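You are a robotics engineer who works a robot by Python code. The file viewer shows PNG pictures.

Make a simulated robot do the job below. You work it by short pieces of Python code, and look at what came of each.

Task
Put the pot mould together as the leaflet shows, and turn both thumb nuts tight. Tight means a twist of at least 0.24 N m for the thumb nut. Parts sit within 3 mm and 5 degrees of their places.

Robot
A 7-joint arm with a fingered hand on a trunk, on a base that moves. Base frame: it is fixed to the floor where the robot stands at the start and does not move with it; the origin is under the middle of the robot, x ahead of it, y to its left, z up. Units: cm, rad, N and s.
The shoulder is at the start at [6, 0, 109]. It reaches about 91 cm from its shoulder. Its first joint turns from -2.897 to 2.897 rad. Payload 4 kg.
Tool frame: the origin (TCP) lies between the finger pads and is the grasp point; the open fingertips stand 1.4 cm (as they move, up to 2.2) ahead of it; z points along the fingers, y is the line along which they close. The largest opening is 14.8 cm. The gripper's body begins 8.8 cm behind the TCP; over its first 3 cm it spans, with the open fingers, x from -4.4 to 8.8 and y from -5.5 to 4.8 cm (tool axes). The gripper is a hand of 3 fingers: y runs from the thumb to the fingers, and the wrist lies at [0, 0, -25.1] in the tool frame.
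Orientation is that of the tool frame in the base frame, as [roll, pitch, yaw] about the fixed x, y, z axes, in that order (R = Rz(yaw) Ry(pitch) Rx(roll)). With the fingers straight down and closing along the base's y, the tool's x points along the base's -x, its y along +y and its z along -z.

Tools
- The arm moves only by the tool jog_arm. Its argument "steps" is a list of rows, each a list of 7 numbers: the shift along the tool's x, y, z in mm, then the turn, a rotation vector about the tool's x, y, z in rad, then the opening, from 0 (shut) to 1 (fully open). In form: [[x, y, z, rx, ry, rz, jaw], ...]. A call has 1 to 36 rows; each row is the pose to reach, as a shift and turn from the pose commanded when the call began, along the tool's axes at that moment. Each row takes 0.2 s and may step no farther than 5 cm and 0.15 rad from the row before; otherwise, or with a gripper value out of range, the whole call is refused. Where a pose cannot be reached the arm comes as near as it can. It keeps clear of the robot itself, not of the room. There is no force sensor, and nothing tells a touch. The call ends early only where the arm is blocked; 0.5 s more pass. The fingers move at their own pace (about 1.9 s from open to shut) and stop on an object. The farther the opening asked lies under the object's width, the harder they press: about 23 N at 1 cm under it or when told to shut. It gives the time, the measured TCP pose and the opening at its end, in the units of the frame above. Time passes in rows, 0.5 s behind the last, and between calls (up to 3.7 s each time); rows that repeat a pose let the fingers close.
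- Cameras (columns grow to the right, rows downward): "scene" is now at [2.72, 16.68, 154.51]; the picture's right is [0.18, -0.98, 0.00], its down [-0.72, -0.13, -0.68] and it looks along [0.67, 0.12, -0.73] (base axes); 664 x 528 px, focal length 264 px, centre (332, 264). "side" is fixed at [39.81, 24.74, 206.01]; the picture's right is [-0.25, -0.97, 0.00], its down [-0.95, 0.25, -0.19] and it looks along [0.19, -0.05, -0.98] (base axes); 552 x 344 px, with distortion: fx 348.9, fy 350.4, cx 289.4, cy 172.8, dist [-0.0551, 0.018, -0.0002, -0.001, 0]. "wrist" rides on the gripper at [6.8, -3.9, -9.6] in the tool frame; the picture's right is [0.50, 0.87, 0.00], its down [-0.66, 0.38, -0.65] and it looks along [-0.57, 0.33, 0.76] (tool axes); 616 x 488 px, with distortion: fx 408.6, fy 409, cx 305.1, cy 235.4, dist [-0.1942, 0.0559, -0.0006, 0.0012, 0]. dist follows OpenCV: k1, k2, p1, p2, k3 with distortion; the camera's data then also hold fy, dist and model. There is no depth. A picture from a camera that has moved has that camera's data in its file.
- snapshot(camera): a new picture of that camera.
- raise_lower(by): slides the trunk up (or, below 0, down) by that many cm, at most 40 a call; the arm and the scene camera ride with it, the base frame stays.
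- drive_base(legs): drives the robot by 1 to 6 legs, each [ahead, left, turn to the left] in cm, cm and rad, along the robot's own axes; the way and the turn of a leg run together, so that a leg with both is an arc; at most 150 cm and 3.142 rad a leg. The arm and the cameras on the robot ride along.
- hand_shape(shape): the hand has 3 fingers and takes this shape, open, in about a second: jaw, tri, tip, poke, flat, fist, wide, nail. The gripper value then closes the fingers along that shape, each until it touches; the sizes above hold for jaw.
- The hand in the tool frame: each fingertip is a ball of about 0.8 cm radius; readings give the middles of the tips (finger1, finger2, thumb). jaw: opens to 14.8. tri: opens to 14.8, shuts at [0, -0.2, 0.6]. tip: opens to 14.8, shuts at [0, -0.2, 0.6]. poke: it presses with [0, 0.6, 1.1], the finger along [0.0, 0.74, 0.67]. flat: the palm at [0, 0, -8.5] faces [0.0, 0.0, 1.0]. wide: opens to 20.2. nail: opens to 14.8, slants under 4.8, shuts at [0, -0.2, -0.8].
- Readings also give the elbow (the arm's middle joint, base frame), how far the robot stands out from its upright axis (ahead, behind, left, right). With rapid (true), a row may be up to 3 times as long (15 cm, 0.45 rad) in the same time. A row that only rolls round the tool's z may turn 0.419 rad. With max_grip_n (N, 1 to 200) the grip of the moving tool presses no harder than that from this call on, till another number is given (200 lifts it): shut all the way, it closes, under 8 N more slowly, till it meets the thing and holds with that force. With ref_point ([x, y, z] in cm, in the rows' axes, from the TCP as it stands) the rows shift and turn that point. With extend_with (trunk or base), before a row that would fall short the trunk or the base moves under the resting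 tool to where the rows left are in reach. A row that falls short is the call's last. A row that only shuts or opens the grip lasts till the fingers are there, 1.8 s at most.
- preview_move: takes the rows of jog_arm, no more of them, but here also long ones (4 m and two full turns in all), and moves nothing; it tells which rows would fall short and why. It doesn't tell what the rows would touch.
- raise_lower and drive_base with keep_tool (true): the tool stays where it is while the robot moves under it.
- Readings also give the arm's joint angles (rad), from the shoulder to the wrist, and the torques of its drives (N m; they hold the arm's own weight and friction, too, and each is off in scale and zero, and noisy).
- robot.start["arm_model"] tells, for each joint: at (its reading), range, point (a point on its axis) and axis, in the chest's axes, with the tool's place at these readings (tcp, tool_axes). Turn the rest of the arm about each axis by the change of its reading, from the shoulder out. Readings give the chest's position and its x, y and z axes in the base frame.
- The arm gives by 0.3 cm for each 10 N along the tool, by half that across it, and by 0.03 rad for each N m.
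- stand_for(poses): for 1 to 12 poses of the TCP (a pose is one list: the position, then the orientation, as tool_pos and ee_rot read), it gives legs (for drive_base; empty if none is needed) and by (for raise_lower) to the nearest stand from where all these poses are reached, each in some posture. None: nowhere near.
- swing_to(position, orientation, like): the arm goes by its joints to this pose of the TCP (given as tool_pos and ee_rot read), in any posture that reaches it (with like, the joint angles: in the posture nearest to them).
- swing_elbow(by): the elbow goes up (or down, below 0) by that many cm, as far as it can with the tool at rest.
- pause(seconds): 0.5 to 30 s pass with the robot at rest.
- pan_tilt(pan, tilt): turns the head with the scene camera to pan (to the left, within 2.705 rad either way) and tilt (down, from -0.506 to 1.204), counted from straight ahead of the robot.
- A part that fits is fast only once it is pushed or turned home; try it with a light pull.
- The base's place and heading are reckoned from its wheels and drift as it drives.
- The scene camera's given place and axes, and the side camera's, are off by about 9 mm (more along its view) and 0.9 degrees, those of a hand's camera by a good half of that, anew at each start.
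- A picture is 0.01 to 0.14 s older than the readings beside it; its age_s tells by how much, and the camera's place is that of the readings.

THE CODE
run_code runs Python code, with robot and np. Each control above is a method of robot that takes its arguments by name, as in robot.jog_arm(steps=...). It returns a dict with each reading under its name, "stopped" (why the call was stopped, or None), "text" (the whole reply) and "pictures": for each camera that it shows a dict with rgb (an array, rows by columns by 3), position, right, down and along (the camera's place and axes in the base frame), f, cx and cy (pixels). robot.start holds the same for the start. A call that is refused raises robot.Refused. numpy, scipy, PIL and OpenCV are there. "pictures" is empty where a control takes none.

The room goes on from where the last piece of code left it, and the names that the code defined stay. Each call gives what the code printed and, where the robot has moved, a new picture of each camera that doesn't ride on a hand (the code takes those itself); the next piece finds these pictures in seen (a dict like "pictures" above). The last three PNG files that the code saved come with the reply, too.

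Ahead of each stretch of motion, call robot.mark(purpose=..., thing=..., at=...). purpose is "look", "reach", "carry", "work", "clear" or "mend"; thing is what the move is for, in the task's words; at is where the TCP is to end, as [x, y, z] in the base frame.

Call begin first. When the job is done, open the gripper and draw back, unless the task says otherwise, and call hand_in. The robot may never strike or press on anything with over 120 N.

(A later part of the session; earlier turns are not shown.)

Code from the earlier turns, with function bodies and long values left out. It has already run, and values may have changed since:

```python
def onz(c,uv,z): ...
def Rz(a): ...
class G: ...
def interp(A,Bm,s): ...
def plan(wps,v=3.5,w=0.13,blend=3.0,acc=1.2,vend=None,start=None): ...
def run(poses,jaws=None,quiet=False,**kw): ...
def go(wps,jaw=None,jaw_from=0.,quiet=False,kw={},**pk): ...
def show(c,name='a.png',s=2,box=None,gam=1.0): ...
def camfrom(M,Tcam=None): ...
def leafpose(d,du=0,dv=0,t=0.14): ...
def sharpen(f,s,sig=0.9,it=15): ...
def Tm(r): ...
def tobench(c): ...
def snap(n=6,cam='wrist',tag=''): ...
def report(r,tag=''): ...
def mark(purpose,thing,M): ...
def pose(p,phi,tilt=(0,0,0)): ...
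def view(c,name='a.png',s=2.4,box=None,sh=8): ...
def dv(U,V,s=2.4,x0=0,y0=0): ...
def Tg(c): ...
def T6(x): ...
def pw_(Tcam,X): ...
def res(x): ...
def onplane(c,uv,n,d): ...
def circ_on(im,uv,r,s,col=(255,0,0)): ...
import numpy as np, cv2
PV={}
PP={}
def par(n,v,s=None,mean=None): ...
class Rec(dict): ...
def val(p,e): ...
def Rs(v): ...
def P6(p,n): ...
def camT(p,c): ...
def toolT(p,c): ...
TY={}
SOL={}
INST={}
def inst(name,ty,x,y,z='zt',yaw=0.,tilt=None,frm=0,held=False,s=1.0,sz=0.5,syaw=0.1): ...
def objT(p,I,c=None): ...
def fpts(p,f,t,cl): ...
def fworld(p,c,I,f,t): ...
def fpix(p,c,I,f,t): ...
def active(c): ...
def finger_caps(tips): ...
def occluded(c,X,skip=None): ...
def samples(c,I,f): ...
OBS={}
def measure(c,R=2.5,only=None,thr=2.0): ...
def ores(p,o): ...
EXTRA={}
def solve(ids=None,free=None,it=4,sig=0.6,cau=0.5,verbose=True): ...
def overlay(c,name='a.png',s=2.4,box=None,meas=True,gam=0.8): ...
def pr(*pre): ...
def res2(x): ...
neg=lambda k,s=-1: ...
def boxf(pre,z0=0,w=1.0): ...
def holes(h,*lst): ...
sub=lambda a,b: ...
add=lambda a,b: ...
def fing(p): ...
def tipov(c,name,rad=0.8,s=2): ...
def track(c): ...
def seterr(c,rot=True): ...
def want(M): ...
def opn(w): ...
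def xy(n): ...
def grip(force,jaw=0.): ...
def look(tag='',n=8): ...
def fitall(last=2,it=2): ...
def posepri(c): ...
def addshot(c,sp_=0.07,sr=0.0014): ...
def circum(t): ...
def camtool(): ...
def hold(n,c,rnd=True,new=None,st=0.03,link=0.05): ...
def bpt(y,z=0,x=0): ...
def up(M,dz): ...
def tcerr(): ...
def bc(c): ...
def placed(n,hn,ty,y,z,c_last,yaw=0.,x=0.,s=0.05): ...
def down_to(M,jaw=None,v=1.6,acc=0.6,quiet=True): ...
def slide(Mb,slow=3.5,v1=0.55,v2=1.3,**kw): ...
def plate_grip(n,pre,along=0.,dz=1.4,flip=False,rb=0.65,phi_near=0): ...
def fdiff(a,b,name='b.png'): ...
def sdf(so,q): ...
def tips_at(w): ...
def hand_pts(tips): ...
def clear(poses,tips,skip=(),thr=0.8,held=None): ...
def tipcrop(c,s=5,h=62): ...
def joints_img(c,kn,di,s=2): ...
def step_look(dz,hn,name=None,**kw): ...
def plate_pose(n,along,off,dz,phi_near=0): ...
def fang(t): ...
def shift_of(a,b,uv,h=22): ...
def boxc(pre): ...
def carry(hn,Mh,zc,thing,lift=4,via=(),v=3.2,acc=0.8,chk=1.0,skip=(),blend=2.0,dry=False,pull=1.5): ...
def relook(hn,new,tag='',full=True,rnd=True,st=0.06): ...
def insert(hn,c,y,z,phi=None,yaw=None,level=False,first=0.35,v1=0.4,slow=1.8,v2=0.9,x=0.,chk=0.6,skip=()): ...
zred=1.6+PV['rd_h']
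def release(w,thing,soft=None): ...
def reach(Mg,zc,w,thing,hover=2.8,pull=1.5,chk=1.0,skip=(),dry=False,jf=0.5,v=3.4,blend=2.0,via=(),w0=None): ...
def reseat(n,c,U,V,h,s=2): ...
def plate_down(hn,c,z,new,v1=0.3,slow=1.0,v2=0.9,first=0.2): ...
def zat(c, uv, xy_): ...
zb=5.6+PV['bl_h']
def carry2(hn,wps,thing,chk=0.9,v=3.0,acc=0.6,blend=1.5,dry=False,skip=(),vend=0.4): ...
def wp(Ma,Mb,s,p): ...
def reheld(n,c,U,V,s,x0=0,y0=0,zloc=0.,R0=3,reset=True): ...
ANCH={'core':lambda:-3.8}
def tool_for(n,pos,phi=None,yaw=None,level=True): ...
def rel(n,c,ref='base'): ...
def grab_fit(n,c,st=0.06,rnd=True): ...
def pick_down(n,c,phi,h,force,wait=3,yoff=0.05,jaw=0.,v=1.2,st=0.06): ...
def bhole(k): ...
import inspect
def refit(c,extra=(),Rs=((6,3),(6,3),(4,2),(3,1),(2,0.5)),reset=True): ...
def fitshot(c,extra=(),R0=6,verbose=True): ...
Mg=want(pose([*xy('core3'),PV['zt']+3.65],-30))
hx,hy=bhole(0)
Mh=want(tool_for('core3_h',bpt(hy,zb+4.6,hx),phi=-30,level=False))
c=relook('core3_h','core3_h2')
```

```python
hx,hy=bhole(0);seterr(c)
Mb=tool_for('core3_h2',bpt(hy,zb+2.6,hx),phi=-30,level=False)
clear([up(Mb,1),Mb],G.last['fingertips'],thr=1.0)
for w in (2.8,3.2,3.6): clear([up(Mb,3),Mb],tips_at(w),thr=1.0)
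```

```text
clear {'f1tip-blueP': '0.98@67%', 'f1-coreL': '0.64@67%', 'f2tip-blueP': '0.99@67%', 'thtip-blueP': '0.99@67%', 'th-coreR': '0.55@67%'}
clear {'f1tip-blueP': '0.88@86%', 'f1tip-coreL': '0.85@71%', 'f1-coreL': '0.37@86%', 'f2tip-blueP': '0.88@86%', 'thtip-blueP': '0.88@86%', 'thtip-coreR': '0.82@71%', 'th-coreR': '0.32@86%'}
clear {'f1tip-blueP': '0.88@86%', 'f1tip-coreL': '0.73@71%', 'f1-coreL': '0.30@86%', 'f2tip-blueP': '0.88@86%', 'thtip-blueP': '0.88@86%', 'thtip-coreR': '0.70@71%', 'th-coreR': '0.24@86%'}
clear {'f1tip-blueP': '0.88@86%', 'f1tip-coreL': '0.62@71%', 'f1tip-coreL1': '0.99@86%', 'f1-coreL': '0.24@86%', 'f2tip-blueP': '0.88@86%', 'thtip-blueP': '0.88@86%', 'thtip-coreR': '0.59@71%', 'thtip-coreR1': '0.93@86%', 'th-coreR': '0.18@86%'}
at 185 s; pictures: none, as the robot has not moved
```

```python
insert('core3_h2',c,hy,zb+2.62,-30,x=hx,v1=0.3,slow=3,first=0.25,chk=0.4)
c=relook('core3_h2','core3_h3',full=False);print(G.last['joint torques']);overlay(c,'a.png',s=2.0,meas=False)
```

```text
clear {}
 t 186.5 pos [83.05 10.34 95.35] err [0.07 0.08 0.01] [-0.002 -0.002  0.002] w 2.0 tips [[1.35, 0.8, 0.5], [-1.32, 0.81, 0.49], [-0.05, -1.59, 0.49]] stop None
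82 core3_h3 tool [83.1  10.33 95.33] -Tc [ 0.12  0.06 -0.  ] [-1.2 -2.8  3. ] -Tm [ 0.04 -0.01 -0.02]
core3_h3. x=-0.055(30) y=0.039(19) z=0.274(43) a=0.471(100) tx=-0.024(24) ty=-0.042(14)
core3_h3 in base [ 0.125 -0.04   9.553] anchor [ 0.226 -0.197  5.758] rot [-0.041 -0.026] yaw -0.0358
[-0.56, -13.35, -1.46, -8.36, -0.13, -0.04, -0.11]
at 186 s; pictures: scene, side, a.png
```

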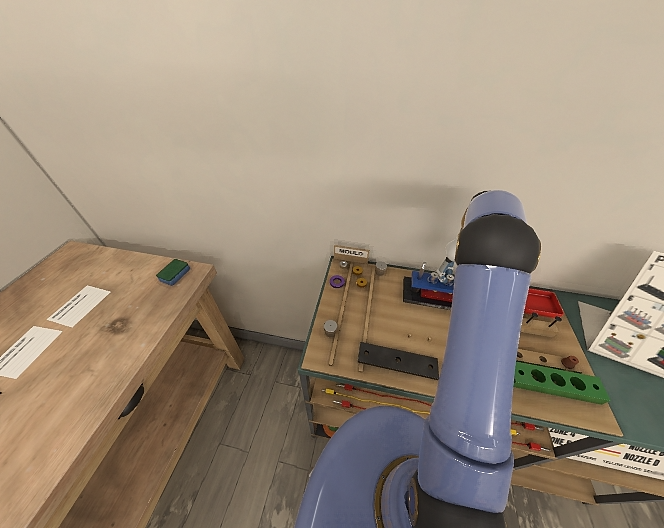

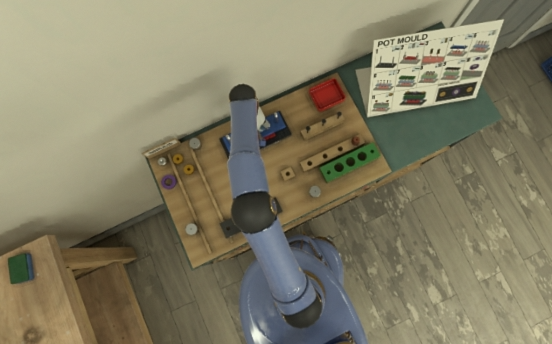

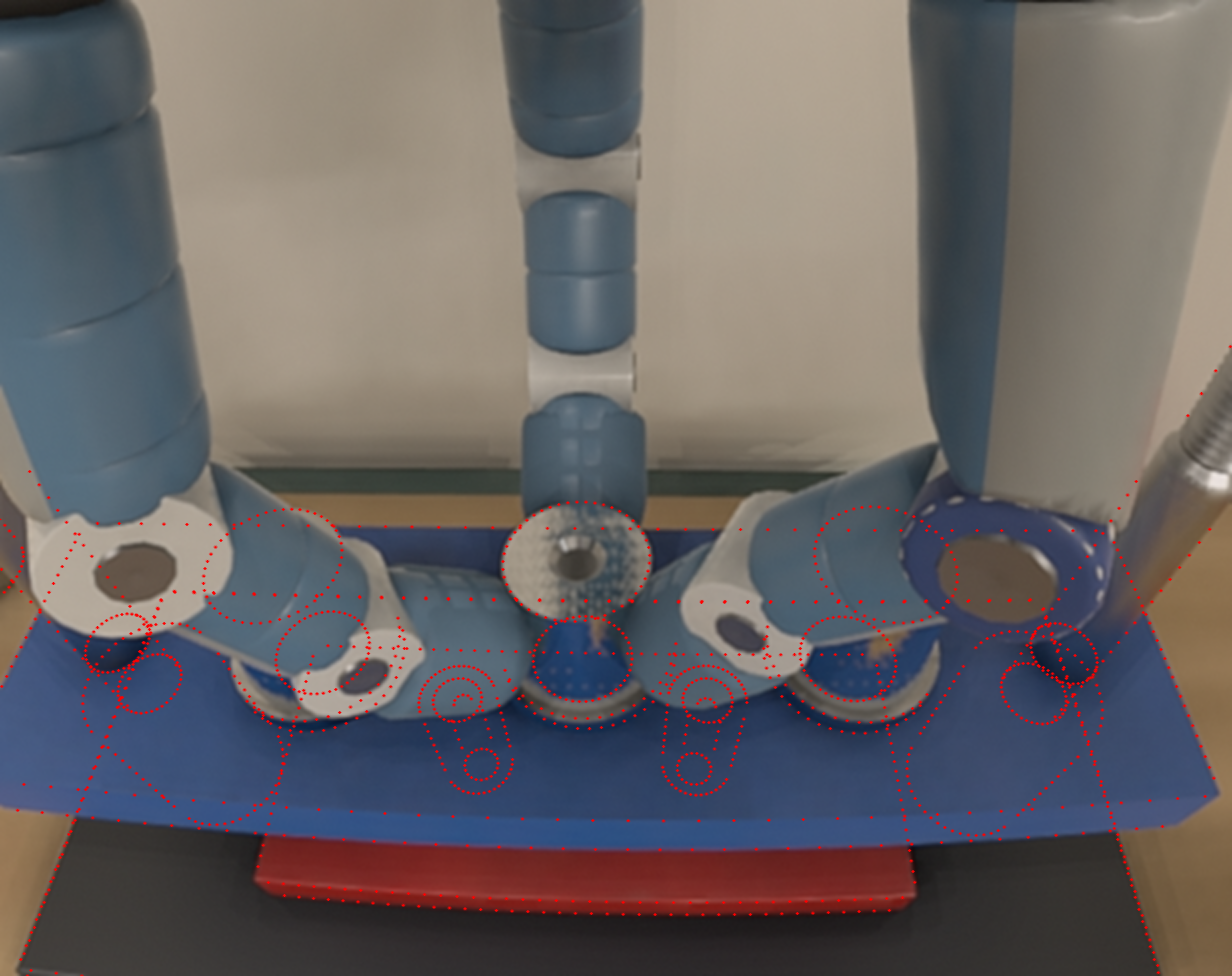

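```python
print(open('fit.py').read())
print(zred)
view(G.shots[80],'a.png',5.0,box=(330,20,450,140));view(G.shots[79],'b.png',5.0,box=(330,85,450,205))
```

```text
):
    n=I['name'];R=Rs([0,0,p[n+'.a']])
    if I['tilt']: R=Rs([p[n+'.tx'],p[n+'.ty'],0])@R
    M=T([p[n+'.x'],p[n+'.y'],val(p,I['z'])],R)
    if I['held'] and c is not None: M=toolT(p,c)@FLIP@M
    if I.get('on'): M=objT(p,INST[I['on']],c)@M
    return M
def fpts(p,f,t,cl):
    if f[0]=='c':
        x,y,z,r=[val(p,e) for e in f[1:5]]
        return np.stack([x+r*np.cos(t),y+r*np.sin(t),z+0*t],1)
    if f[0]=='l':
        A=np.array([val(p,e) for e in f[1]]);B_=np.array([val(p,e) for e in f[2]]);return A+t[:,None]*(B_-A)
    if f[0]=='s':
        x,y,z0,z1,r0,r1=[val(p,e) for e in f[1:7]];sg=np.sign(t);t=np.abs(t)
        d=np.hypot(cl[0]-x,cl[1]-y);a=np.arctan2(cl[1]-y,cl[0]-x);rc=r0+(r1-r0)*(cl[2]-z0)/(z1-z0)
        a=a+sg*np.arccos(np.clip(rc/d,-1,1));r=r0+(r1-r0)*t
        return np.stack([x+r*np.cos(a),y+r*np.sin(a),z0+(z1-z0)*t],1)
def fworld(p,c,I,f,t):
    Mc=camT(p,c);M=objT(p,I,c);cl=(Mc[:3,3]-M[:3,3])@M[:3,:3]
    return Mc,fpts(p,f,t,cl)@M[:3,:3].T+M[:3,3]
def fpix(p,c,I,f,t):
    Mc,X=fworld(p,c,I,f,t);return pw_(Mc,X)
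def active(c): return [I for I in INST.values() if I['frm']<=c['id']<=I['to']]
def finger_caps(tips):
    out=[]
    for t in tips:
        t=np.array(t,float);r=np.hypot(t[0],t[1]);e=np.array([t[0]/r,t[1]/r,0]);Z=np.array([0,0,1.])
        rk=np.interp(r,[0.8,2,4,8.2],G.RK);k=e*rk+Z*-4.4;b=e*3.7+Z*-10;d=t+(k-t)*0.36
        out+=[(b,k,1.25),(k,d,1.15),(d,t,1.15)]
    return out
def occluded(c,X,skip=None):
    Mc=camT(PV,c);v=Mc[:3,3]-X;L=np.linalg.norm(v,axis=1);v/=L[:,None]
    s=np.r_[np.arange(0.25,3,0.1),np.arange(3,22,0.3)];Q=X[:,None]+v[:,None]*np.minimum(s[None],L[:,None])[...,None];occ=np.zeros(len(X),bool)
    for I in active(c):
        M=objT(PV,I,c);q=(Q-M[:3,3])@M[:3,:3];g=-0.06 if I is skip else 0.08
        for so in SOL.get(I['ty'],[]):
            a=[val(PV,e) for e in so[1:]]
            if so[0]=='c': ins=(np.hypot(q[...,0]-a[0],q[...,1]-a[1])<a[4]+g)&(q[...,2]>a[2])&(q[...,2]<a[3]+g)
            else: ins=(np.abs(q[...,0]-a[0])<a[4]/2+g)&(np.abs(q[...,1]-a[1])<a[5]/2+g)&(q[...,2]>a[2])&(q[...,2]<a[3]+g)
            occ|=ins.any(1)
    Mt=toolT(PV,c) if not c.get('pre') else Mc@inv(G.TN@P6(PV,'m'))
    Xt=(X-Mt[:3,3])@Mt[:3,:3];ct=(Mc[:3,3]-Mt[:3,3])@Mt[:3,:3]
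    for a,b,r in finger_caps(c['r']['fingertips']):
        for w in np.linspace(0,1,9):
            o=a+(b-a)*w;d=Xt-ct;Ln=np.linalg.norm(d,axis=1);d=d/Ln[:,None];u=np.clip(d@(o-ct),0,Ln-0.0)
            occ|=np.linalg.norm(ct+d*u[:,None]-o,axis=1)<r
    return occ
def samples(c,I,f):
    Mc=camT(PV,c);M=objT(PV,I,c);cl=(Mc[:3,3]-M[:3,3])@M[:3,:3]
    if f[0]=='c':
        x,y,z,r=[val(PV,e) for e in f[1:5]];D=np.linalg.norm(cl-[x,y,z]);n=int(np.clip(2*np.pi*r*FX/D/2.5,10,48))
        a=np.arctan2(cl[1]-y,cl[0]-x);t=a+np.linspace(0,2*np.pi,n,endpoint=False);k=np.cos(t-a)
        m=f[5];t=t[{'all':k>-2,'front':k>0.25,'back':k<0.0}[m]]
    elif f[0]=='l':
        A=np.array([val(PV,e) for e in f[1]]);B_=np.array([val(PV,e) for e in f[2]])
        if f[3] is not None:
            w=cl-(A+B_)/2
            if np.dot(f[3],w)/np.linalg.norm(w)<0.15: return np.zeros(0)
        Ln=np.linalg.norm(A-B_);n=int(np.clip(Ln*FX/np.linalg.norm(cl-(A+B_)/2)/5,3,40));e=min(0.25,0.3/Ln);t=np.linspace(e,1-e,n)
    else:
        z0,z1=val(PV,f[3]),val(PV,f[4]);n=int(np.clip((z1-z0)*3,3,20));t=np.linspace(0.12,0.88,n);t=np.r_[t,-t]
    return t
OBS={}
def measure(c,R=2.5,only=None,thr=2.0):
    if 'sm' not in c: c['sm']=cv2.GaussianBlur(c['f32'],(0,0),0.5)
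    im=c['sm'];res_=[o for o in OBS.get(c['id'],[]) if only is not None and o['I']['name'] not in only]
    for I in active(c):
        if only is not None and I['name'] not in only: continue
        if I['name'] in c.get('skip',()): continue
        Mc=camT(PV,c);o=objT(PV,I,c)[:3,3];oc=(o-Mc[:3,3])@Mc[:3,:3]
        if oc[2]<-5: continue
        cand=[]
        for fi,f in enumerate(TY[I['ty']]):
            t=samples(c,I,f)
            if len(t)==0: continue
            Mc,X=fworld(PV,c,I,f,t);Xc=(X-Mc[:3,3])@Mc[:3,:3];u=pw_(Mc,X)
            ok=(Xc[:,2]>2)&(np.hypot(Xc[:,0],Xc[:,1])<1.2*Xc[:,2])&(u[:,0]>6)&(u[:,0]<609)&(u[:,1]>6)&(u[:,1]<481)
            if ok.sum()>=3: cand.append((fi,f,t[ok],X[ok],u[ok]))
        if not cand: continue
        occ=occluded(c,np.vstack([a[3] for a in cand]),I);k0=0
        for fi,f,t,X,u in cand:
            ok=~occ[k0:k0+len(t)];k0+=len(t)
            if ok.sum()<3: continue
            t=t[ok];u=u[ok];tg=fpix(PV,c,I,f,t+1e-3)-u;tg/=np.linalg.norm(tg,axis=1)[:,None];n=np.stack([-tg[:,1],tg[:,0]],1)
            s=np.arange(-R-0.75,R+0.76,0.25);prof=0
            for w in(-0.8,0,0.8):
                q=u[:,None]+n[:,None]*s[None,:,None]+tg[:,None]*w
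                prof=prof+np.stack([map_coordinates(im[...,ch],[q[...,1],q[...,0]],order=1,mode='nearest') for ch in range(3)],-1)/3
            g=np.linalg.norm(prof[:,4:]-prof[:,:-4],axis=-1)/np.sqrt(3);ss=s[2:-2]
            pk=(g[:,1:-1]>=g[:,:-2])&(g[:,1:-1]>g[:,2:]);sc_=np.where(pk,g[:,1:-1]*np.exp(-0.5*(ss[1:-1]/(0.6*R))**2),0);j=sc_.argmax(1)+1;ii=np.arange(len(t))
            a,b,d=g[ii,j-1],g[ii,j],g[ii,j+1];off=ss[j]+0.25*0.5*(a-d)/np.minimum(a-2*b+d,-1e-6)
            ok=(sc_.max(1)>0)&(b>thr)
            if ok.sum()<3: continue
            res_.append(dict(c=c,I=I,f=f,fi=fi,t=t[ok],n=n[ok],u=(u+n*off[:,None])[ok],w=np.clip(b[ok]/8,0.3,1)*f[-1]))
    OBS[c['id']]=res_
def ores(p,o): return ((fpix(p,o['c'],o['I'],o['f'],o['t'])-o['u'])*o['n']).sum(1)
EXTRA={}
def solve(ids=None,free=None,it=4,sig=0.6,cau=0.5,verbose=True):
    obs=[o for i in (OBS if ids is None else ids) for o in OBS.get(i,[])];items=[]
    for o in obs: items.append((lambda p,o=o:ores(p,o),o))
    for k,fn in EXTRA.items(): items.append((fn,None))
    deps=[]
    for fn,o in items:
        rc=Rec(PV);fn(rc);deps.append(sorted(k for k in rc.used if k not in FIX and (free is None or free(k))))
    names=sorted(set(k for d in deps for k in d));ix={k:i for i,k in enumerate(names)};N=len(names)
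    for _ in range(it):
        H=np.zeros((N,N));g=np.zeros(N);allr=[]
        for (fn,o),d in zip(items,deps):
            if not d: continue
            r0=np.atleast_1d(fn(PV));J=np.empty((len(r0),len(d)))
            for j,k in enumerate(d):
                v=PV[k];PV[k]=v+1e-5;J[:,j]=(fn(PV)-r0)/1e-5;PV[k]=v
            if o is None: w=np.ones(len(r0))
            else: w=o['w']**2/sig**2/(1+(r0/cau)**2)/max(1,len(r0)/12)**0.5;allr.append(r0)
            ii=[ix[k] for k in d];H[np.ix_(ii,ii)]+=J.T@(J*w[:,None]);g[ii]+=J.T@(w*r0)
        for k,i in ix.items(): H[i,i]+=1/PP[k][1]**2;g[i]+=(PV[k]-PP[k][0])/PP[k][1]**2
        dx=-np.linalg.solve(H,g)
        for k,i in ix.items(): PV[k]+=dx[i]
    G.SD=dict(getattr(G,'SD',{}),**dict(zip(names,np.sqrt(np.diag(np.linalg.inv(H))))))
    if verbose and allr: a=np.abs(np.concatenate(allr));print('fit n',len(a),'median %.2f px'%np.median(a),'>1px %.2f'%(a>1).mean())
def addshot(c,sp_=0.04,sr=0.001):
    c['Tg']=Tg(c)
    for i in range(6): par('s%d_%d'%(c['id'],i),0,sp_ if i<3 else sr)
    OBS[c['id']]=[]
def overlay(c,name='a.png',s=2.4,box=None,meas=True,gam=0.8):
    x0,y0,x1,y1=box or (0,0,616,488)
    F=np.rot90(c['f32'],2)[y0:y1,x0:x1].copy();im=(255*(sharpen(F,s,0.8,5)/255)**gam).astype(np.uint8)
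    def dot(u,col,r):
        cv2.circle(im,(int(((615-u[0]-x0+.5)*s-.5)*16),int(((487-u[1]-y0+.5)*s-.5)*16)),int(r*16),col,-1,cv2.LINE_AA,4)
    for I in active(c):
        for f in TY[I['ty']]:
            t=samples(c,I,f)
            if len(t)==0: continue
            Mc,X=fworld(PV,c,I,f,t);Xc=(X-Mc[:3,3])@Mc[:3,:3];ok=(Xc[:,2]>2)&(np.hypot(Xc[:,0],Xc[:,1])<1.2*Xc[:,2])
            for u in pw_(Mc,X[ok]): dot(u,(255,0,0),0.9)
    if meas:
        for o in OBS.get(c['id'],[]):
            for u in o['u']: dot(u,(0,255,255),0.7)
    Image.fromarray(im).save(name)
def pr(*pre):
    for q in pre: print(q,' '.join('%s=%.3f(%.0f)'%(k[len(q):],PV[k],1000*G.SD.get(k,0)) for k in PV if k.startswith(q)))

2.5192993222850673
at 186 s; pictures: a.png, b.png
```

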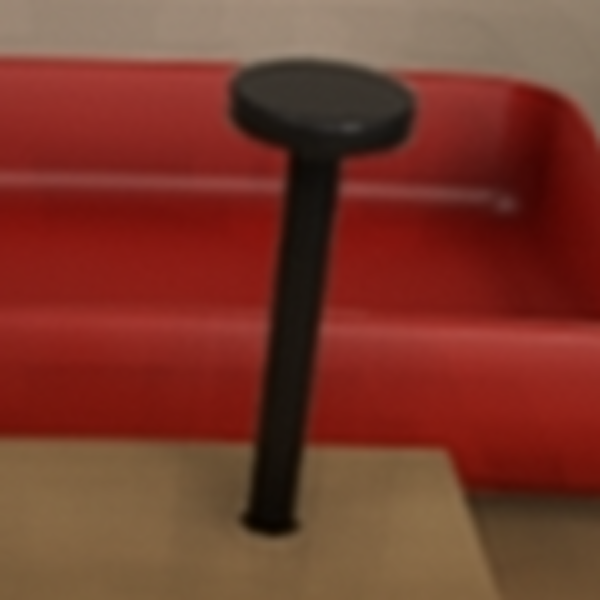

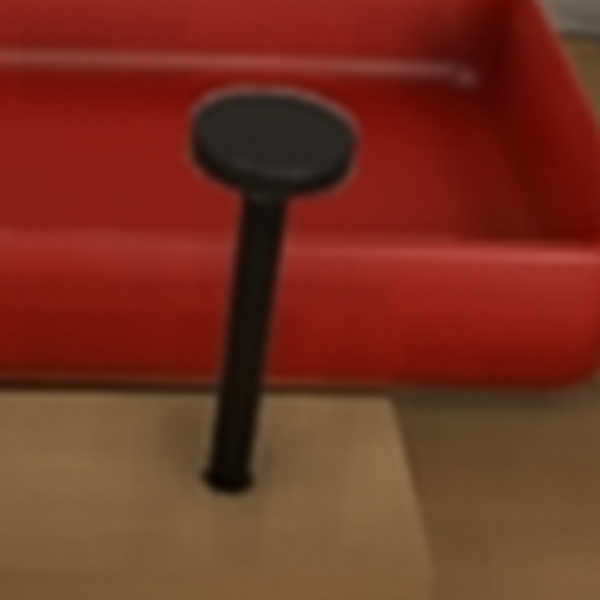

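```python
par('pn_t',0.28,0.1);PV['pn_rs']=0.23;PP['pn_rs']=(0.23,0.1);par('pn_L',7.1,0.4)
TY['pin']=[('c',0,0,-0.02,'pn_r','back',0.8),('c',0,0,lambda p:-p['pn_t']+0.02,'pn_r','front',0.8),('s',0,0,-4.0,-0.6,'pn_rs','pn_rs',1.0)]
SOL['pin']=[('c',0,0,-0.3,0,'pn_r'),('c',0,0,-7.1,-0.3,0.2)]
for i in OBS: OBS[i]=[o for o in OBS[i] if o['I']['ty']!='pin']
for n in('pin1','pin2','pin3'):
    I=INST[n];I['tilt']=True;par(n+'.tx',0,0.02);par(n+'.ty',0,0.02)
pins=['pin1','pin2','pin3']
for R_ in(3,2,2):
    for i in list(OBS): measure(G.shots[i],R_,only=pins)
    solve(free=lambda k:k.startswith('pin') or k.startswith('pn_'),it=2)
pr('pin1.','pin2.','pin3.','pn_')
print([(i,sum(o['I']['ty']=='pin' for o in OBS[i])) for i in OBS if any(o['I']['ty']=='pin' for o in OBS[i])])
overlay(G.shots[80],'a.png',3.5,box=(80,20,450,150));overlay(G.shots[79],'b.png',3.5,box=(80,85,450,205))
```

```text
fit n 748 median 0.18 px >1px 0.02
fit n 716 median 0.16 px >1px 0.02
fit n 714 median 0.17 px >1px 0.02
pin1. x=75.681(14) y=-6.472(6) a=0.000(100) tx=0.000(3) ty=-0.001(5)
pin2. x=75.597(16) y=-12.461(7) a=-0.000(100) tx=-0.002(3) ty=-0.000(8)
pin3. x=75.508(19) y=-18.465(9) a=-0.000(100) tx=-0.002(4) ty=0.004(11)
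pn_ r=0.748(8) rs=0.215(2) z=7.179(7) t=0.309(13) L=7.100(0)
[(10, 3), (7, 9), (0, 6), (70, 3), (71, 3), (75, 5), (76, 6), (77, 1), (79, 9), (80, 9)]
at 186 s; pictures: a.png, b.png
```

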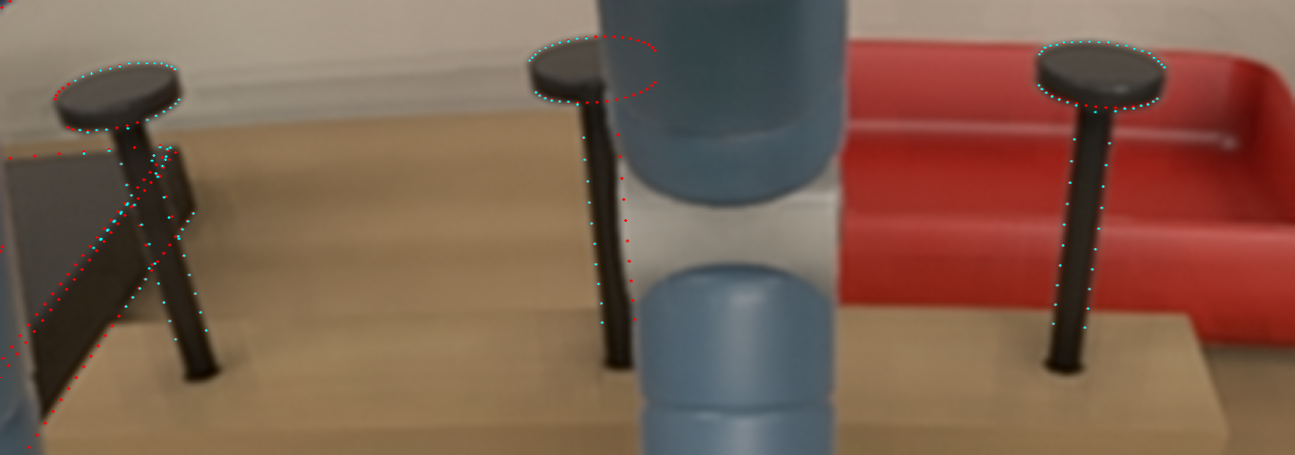

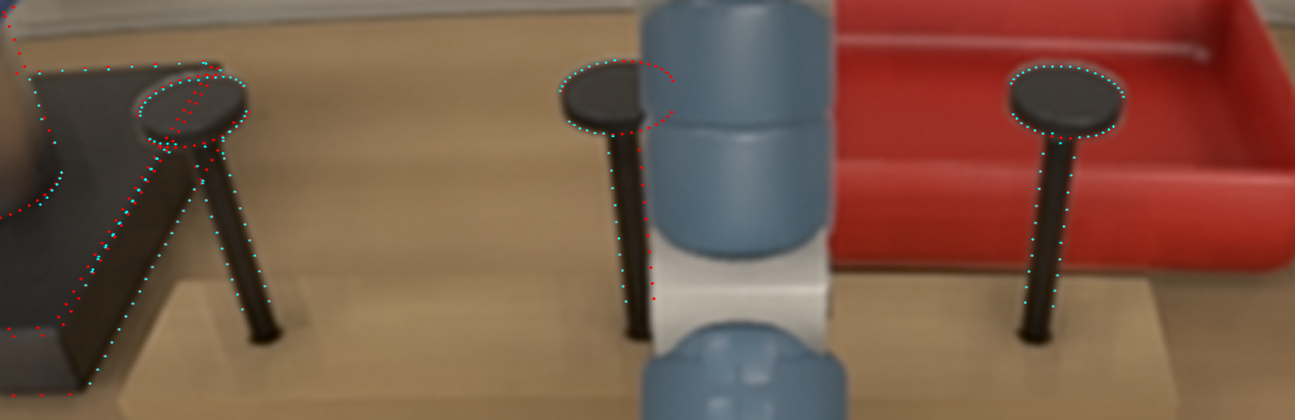

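```python
hx,hy=bhole(0)
release(2.9,'core')
placed('coreM','core3_h3','core',hy,9.59,c,x=hx+0.03)
tcerr()
Mg=want(pose([*xy('pin1'),PV['zt']+7.55],-30))
reach(Mg,PV['zt']+16.5,2.9,'ejector pin',hover=3.0,jf=0,chk=0.6,dry=True)
c=look('coreM released');fitshot(c,['coreM']);pr('coreM.');track(c);view(c,'a.png',2.0)
```

```text
clear {'f1tip-coreM': '0.20@0%', 'f1-coreL': '0.49@0%', 'f1-coreM': '0.38@0%', 'f2tip-coreM': '0.29@0%', 'f2-coreM': '0.47@0%', 'thtip-coreM': '0.42@0%', 'th-coreR': '0.27@0%'}
clear {'f1tip-coreM': '0.20@0%', 'f1-coreM': '0.51@0%', 'f2tip-coreM': '0.29@0%', 'f2-coreM': '0.59@0%', 'thtip-coreM': '0.42@0%', 'th-coreR': '0.44@0%'}
coreM. x=-0.005(18) y=-0.076(10) z=9.552(27) a=0.000(5)
83 coreM released tool [83.04 10.34 95.3 ] -Tc [ 0.06  0.07 -0.04] [-1.2 -2.6  2.7] -Tm [-0.03 -0.01 -0.04]
at 188 s; pictures: scene, side, a.png
```

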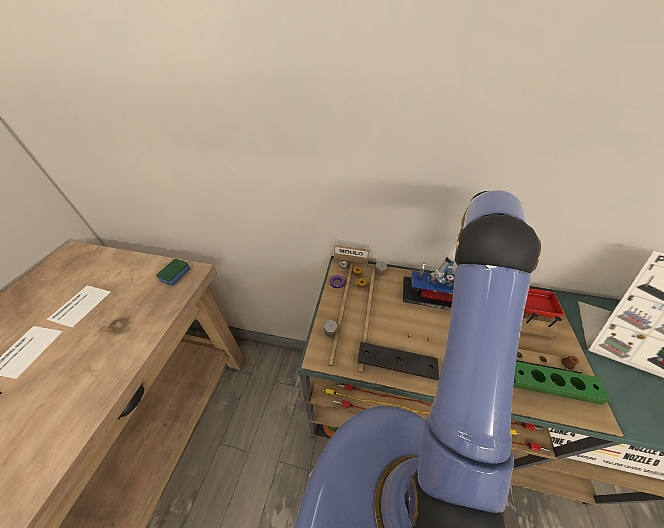

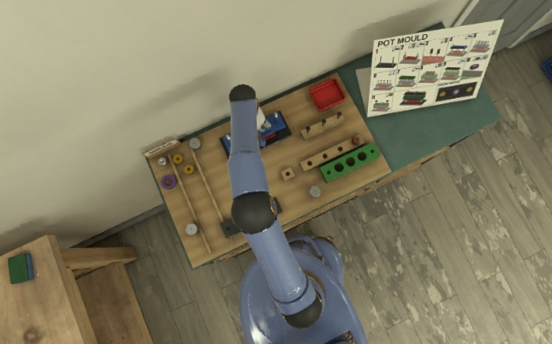

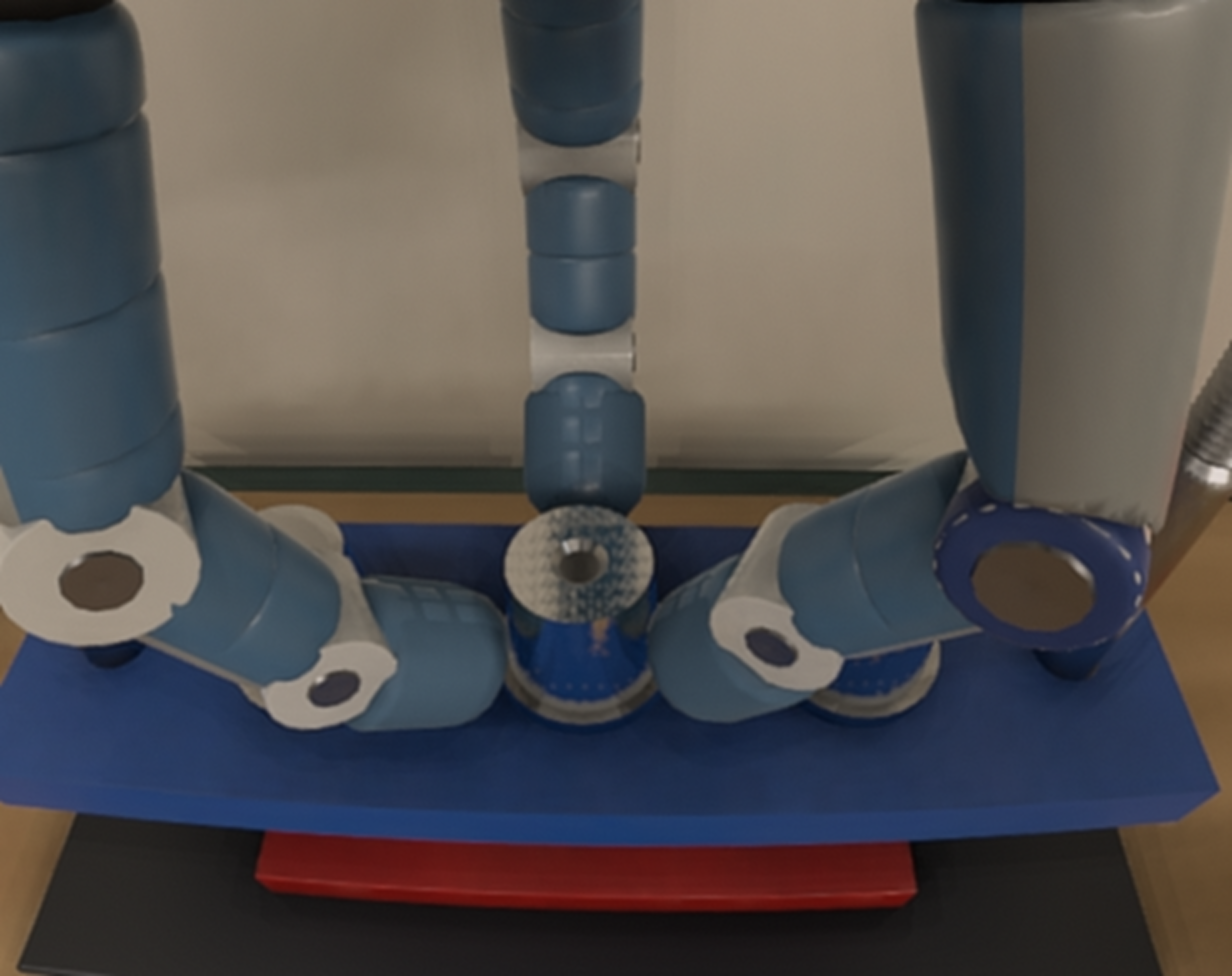

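```python
reach(Mg,PV['zt']+16.5,2.9,'ejector pin',hover=2.5,jf=0,chk=0.15)
c=look('pin1 hover');fitshot(c,['pin1']);fitall(1,2);pr('pin1.','pn_');track(c);overlay(c,'a.png',s=2.0,meas=True)
```

```text
clear {}
clear {}
 t 190.7 pos [75.71 -6.3  96.14] err [0.08 0.23 0.09] [-0.001 -0.001  0.001] w 2.95 tips [[1.92, 1.05, 0.62], [-1.91, 0.99, 0.43], [-0.01, -2.19, 0.64]] stop None
fit n 25613 median 0.22 px >1px 0.06
pin1. x=75.687(18) y=-6.469(12) a=-0.081(67) tx=-0.001(3) ty=0.000(5)
pn_ r=0.758(6) rs=0.215(2) z=7.174(10) t=0.298(11) L=7.100(0)
84 pin1 hover tool [75.68 -6.41 96.14] -Tc [0.04 0.12 0.09] [-0.4 -1.   1.2] -Tm [-0.04 -0.11  0.  ]
at 191 s; pictures: scene, side, a.png
```

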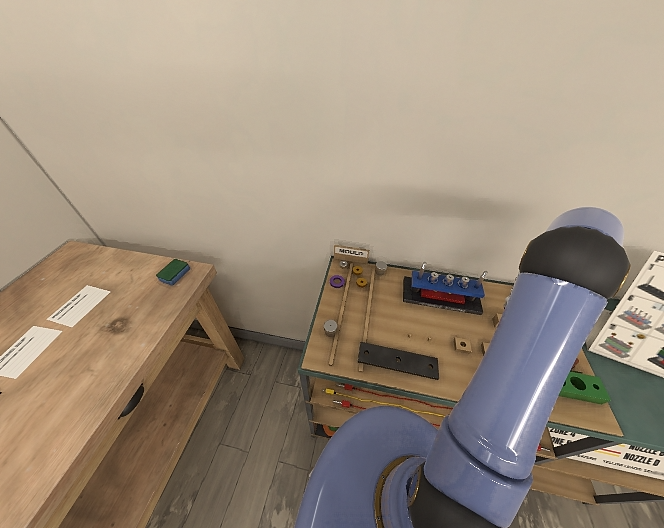

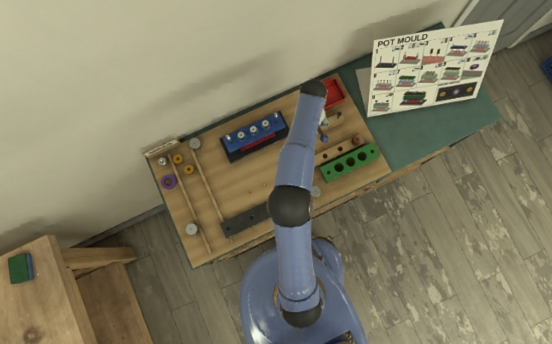

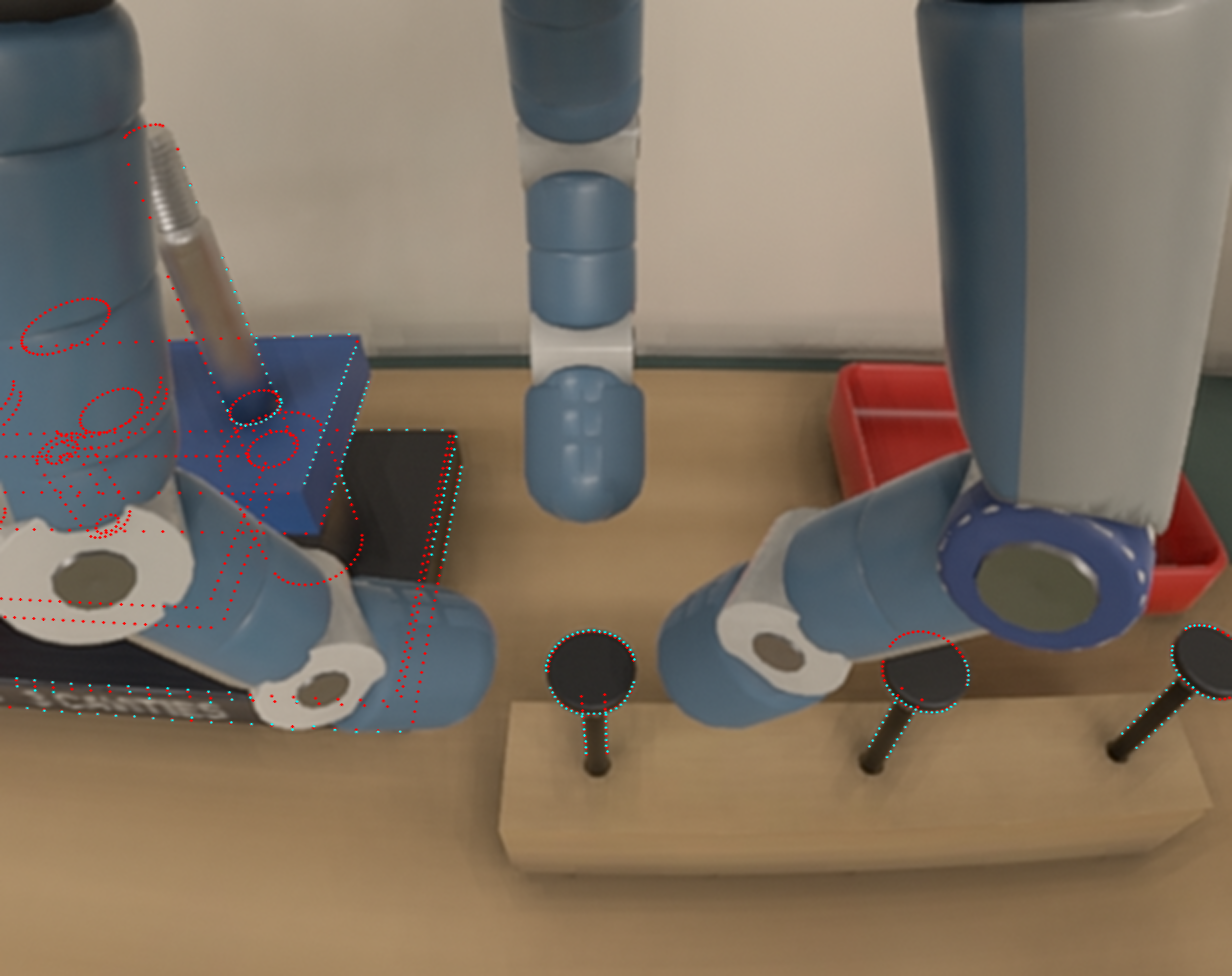

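```python
c=pick_down('pin1',c,-30,7.55,7,wait=5,yoff=0.03,st=0.03);track(c);overlay(c,'a.png',s=5.0,box=(190,220,390,420),meas=True)
print(objT(PV,INST['pin1_h'],c)[:3,3]-[0,0,PV['zt']],G.last['joint torques'])
```

```text
t 193.8 pos [75.74 -6.48 93.59] err [0.11 0.14 0.07] [-0.001 -0.001  0.001] w 1.36 tips [[1.12, 0.5, 0.49], [-1.41, 0.82, 0.45], [-0.08, -1.16, 0.48]] stop None
pin1_h. x=0.200(49) y=0.198(47) z=-0.310(51) a=0.441(100) tx=0.007(20) ty=0.002(25)
85 pin1 grip tool [75.66 -6.5  93.54] -Tc [0.03 0.11 0.02] [-0.2 -1.1  0.7] -Tm [-0.08 -0.03 -0.05]
[75.931 -6.431  7.174] [-0.4, -12.85, -1.52, -8.44, -0.03, -0.23, -0.08]
at 194 s; pictures: scene, side, a.png
```

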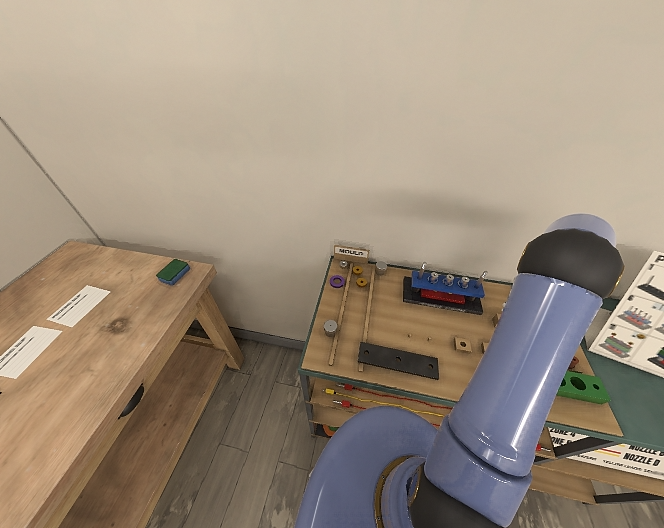

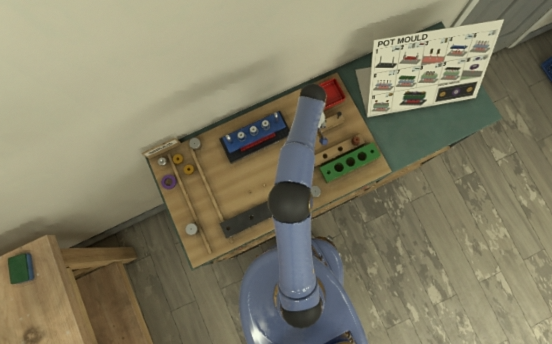

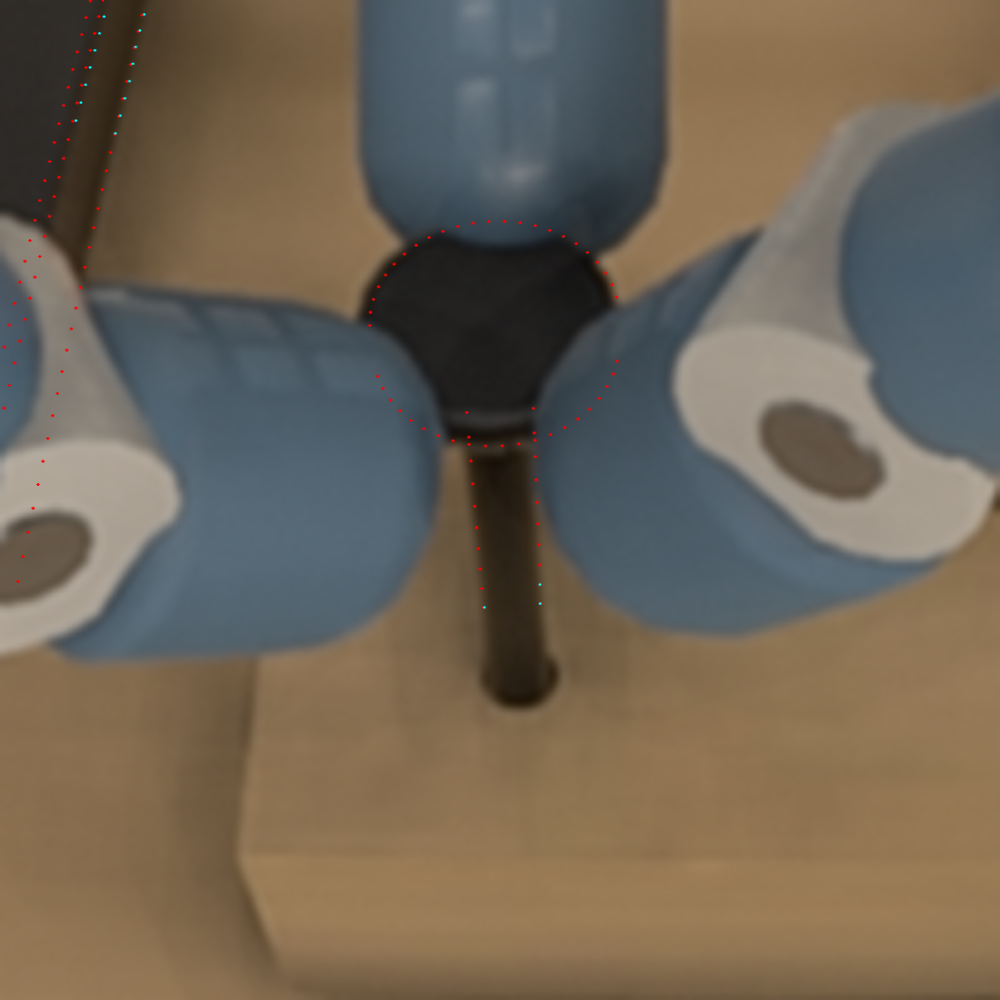

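```python
import sys
gl=measure.__globals__
print(gl is globals())
_fc0=gl['finger_caps']
G.FR=1.0
def finger_caps2(tips):
    out=_fc0(tips)
    return [(a,b,r*(G.FR if i%3==2 else 1)) for i,(a,b,r) in enumerate(out)]
gl['finger_caps']=finger_caps2
def pinfit(c,n,Rs=((5,2),(3,1),(2,0.5),(2,0.5)),fr=0.76):
    G.FR=fr
    for R_,cau in Rs:
        measure(c,R_,only=[n]);solve([c['id']],free=lambda k:k.startswith(n+'.'),it=2,cau=cau,verbose=False)
    G.FR=1.0;pr(n+'.')
EXTRA.pop('ccpin1_h',None)
TY['pinG']=[('c',0,0,-0.02,'pn_r','back',0.8),('c',0,0,lambda p:-p['pn_t']+0.02,'pn_r','front',0.8),('s',0,0,-4.1,-2.6,'pn_rs','pn_rs',1.0),('s',0,0,-3.2,-1.8,'pn_rs','pn_rs',0.7)];SOL['pinG']=SOL['pin']
INST['pin1_h']['ty']='pinG'
pinfit(c,'pin1_h');overlay(c,'a.png',s=6.0,box=(220,240,370,390),meas=True)
M=objT(PV,INST['pin1_h'],c);print(M[:3,3]-[0,0,PV['zt']],M[:3,2],'at hole',(M@[0,0,-4.15,1])[:3])
```

```text
True
pin1_h. x=0.187(32) y=0.248(24) z=-0.291(46) a=0.442(100) tx=-0.004(15) ty=-0.005(19)
[75.944 -6.381  7.193] [-0.003  0.006  1.   ] at hole [75.957 -6.407 89.101]
at 194 s; pictures: a.png
```

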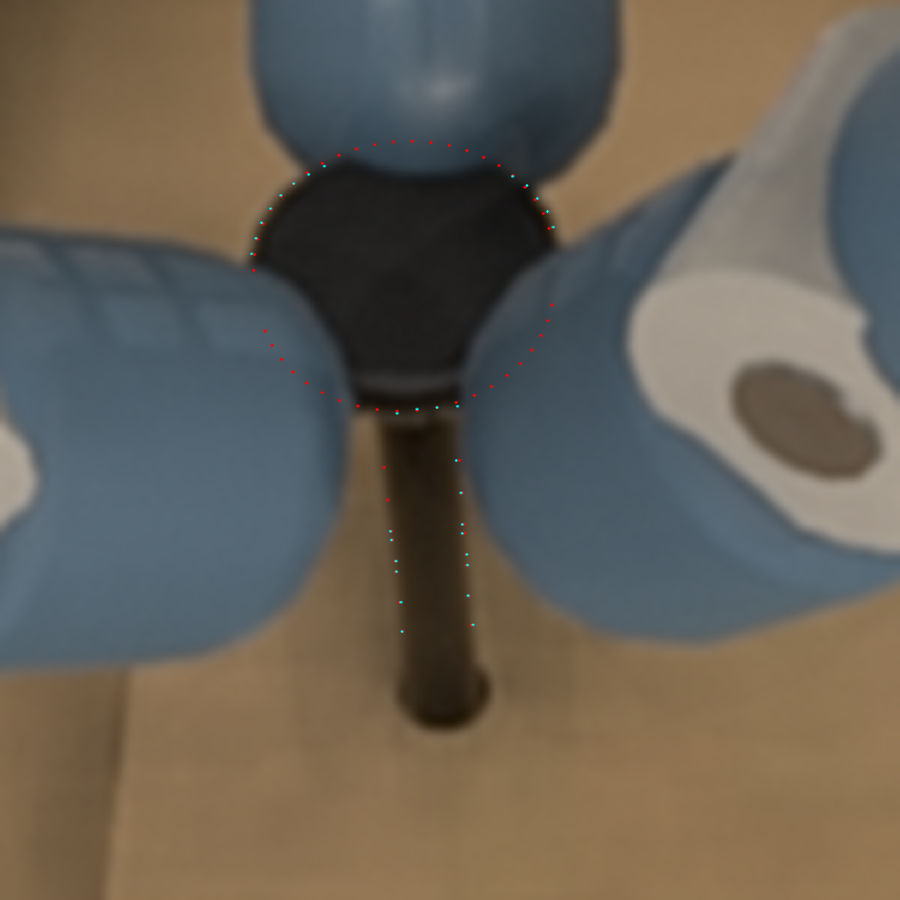

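```python
c85=c
for cc in (G.shots[84],c85):
    OBS[cc['id']]=OBS[cc['id']]
X=onz(bc(c85),dv(444,692,6.0,220,240),PV['zt']+3.0);print('hole now',X,xy('pin1'))
def holecon(n,c,hole,cl=0.075):
    M=objT(PV,INST[n],c);d=M[:2,3]-hole;L=np.linalg.norm(d);tgt=hole+d/L*cl*min(1,L/0.28)
    EXTRA['hc'+n]=lambda p:((objT(p,INST[n],c)@[0,0,-4.17,1])[:2]-tgt)/0.02
    for k in('.tx','.ty'): PP[n+k]=(0,0.1)
holecon('pin1_h',c85,np.array(xy('pin1')));pinfit(c85,'pin1_h')
M=objT(PV,INST['pin1_h'],c85);print(M[:3,3]-[0,0,PV['zt']],M[:3,2]);overlay(c85,'a.png',s=6.0,box=(220,240,370,390),meas=True)
ANCH['pinG']=ANCH['pinH']=lambda:-PV['pn_L']
PV['pn_L']=7.15
tcerr();cm=(PV['coreM.x'],PV['coreM.y'])
Mh=want(tool_for('pin1_h',bpt(cm[1],9.58+0.9+7.15,cm[0]),phi=-30,level=True));print(Mh)
def pin_path(hn,c,Mh,zc=19.5):
    ax=objT(PV,INST[hn],c)[:3,2]
    M0=G.Tc.copy();M0[:3,3]+=ax*6.0
    M1=interp(G.Tc,Mh,0.2);M1[2,3]=PV['zt']+zc-1
    M2=interp(G.Tc,Mh,0.92);M2[:3,:3]=Mh[:3,:3];M2[2,3]=PV['zt']+zc+1
    return [M0,M1,M2,up(Mh,1.2),Mh]
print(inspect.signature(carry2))
wps=pin_path('pin1_h',c85,Mh);carry2('pin1_h',wps,'ejector pin',dry=True)
```

```text
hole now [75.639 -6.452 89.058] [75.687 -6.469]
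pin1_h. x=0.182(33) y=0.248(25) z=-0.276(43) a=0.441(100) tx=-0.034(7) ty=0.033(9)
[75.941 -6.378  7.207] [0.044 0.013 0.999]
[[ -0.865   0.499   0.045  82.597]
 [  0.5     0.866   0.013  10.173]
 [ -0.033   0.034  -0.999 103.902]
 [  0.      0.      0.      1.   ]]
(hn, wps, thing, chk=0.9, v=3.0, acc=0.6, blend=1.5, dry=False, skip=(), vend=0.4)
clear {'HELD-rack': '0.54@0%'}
at 194 s; pictures: a.png
```

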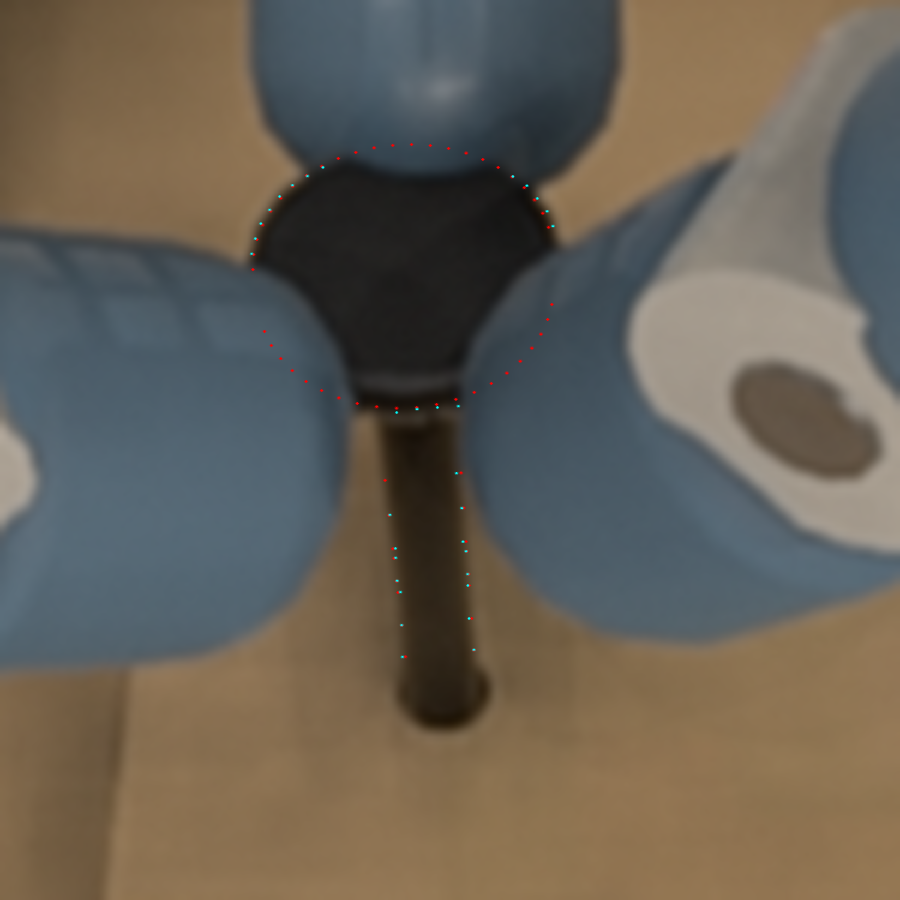

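```python
ax=objT(PV,INST['pin1_h'],c85)[:3,2];M0=G.Tc.copy();M0[:3,3]+=ax*4.2
mark('carry','ejector pin',Mh);go([M0],v=1.2,acc=0.4,vend=0.8)
c=look('pin1 lifted');J=hold('pin1_h',c,rnd=False,new='pin1_h2',st=0.05);c['skip']={'pin1_h2'};fitshot(c);c['skip']=set();track(c)
overlay(c,'a.png',s=6.0,box=(220,240,370,420),meas=False);view(c,'b.png',2.0)
```

```text
t 195.2 pos [75.74 -6.7  97.87] err [-0.07 -0.14  0.15] [-0.001 -0.001  0.001] w 1.29 tips [[1.14, 0.69, 0.53], [-1.41, 0.82, 0.45], [-0.08, -1.16, 0.48]] stop None
86 pin1 lifted tool [75.76 -6.63 97.8 ] -Tc [-0.06 -0.07  0.08] [-1.1 -1.2  0.6] -Tm [ 0.02  0.07 -0.07]
at 195 s; pictures: scene, side, a.png, b.png
```

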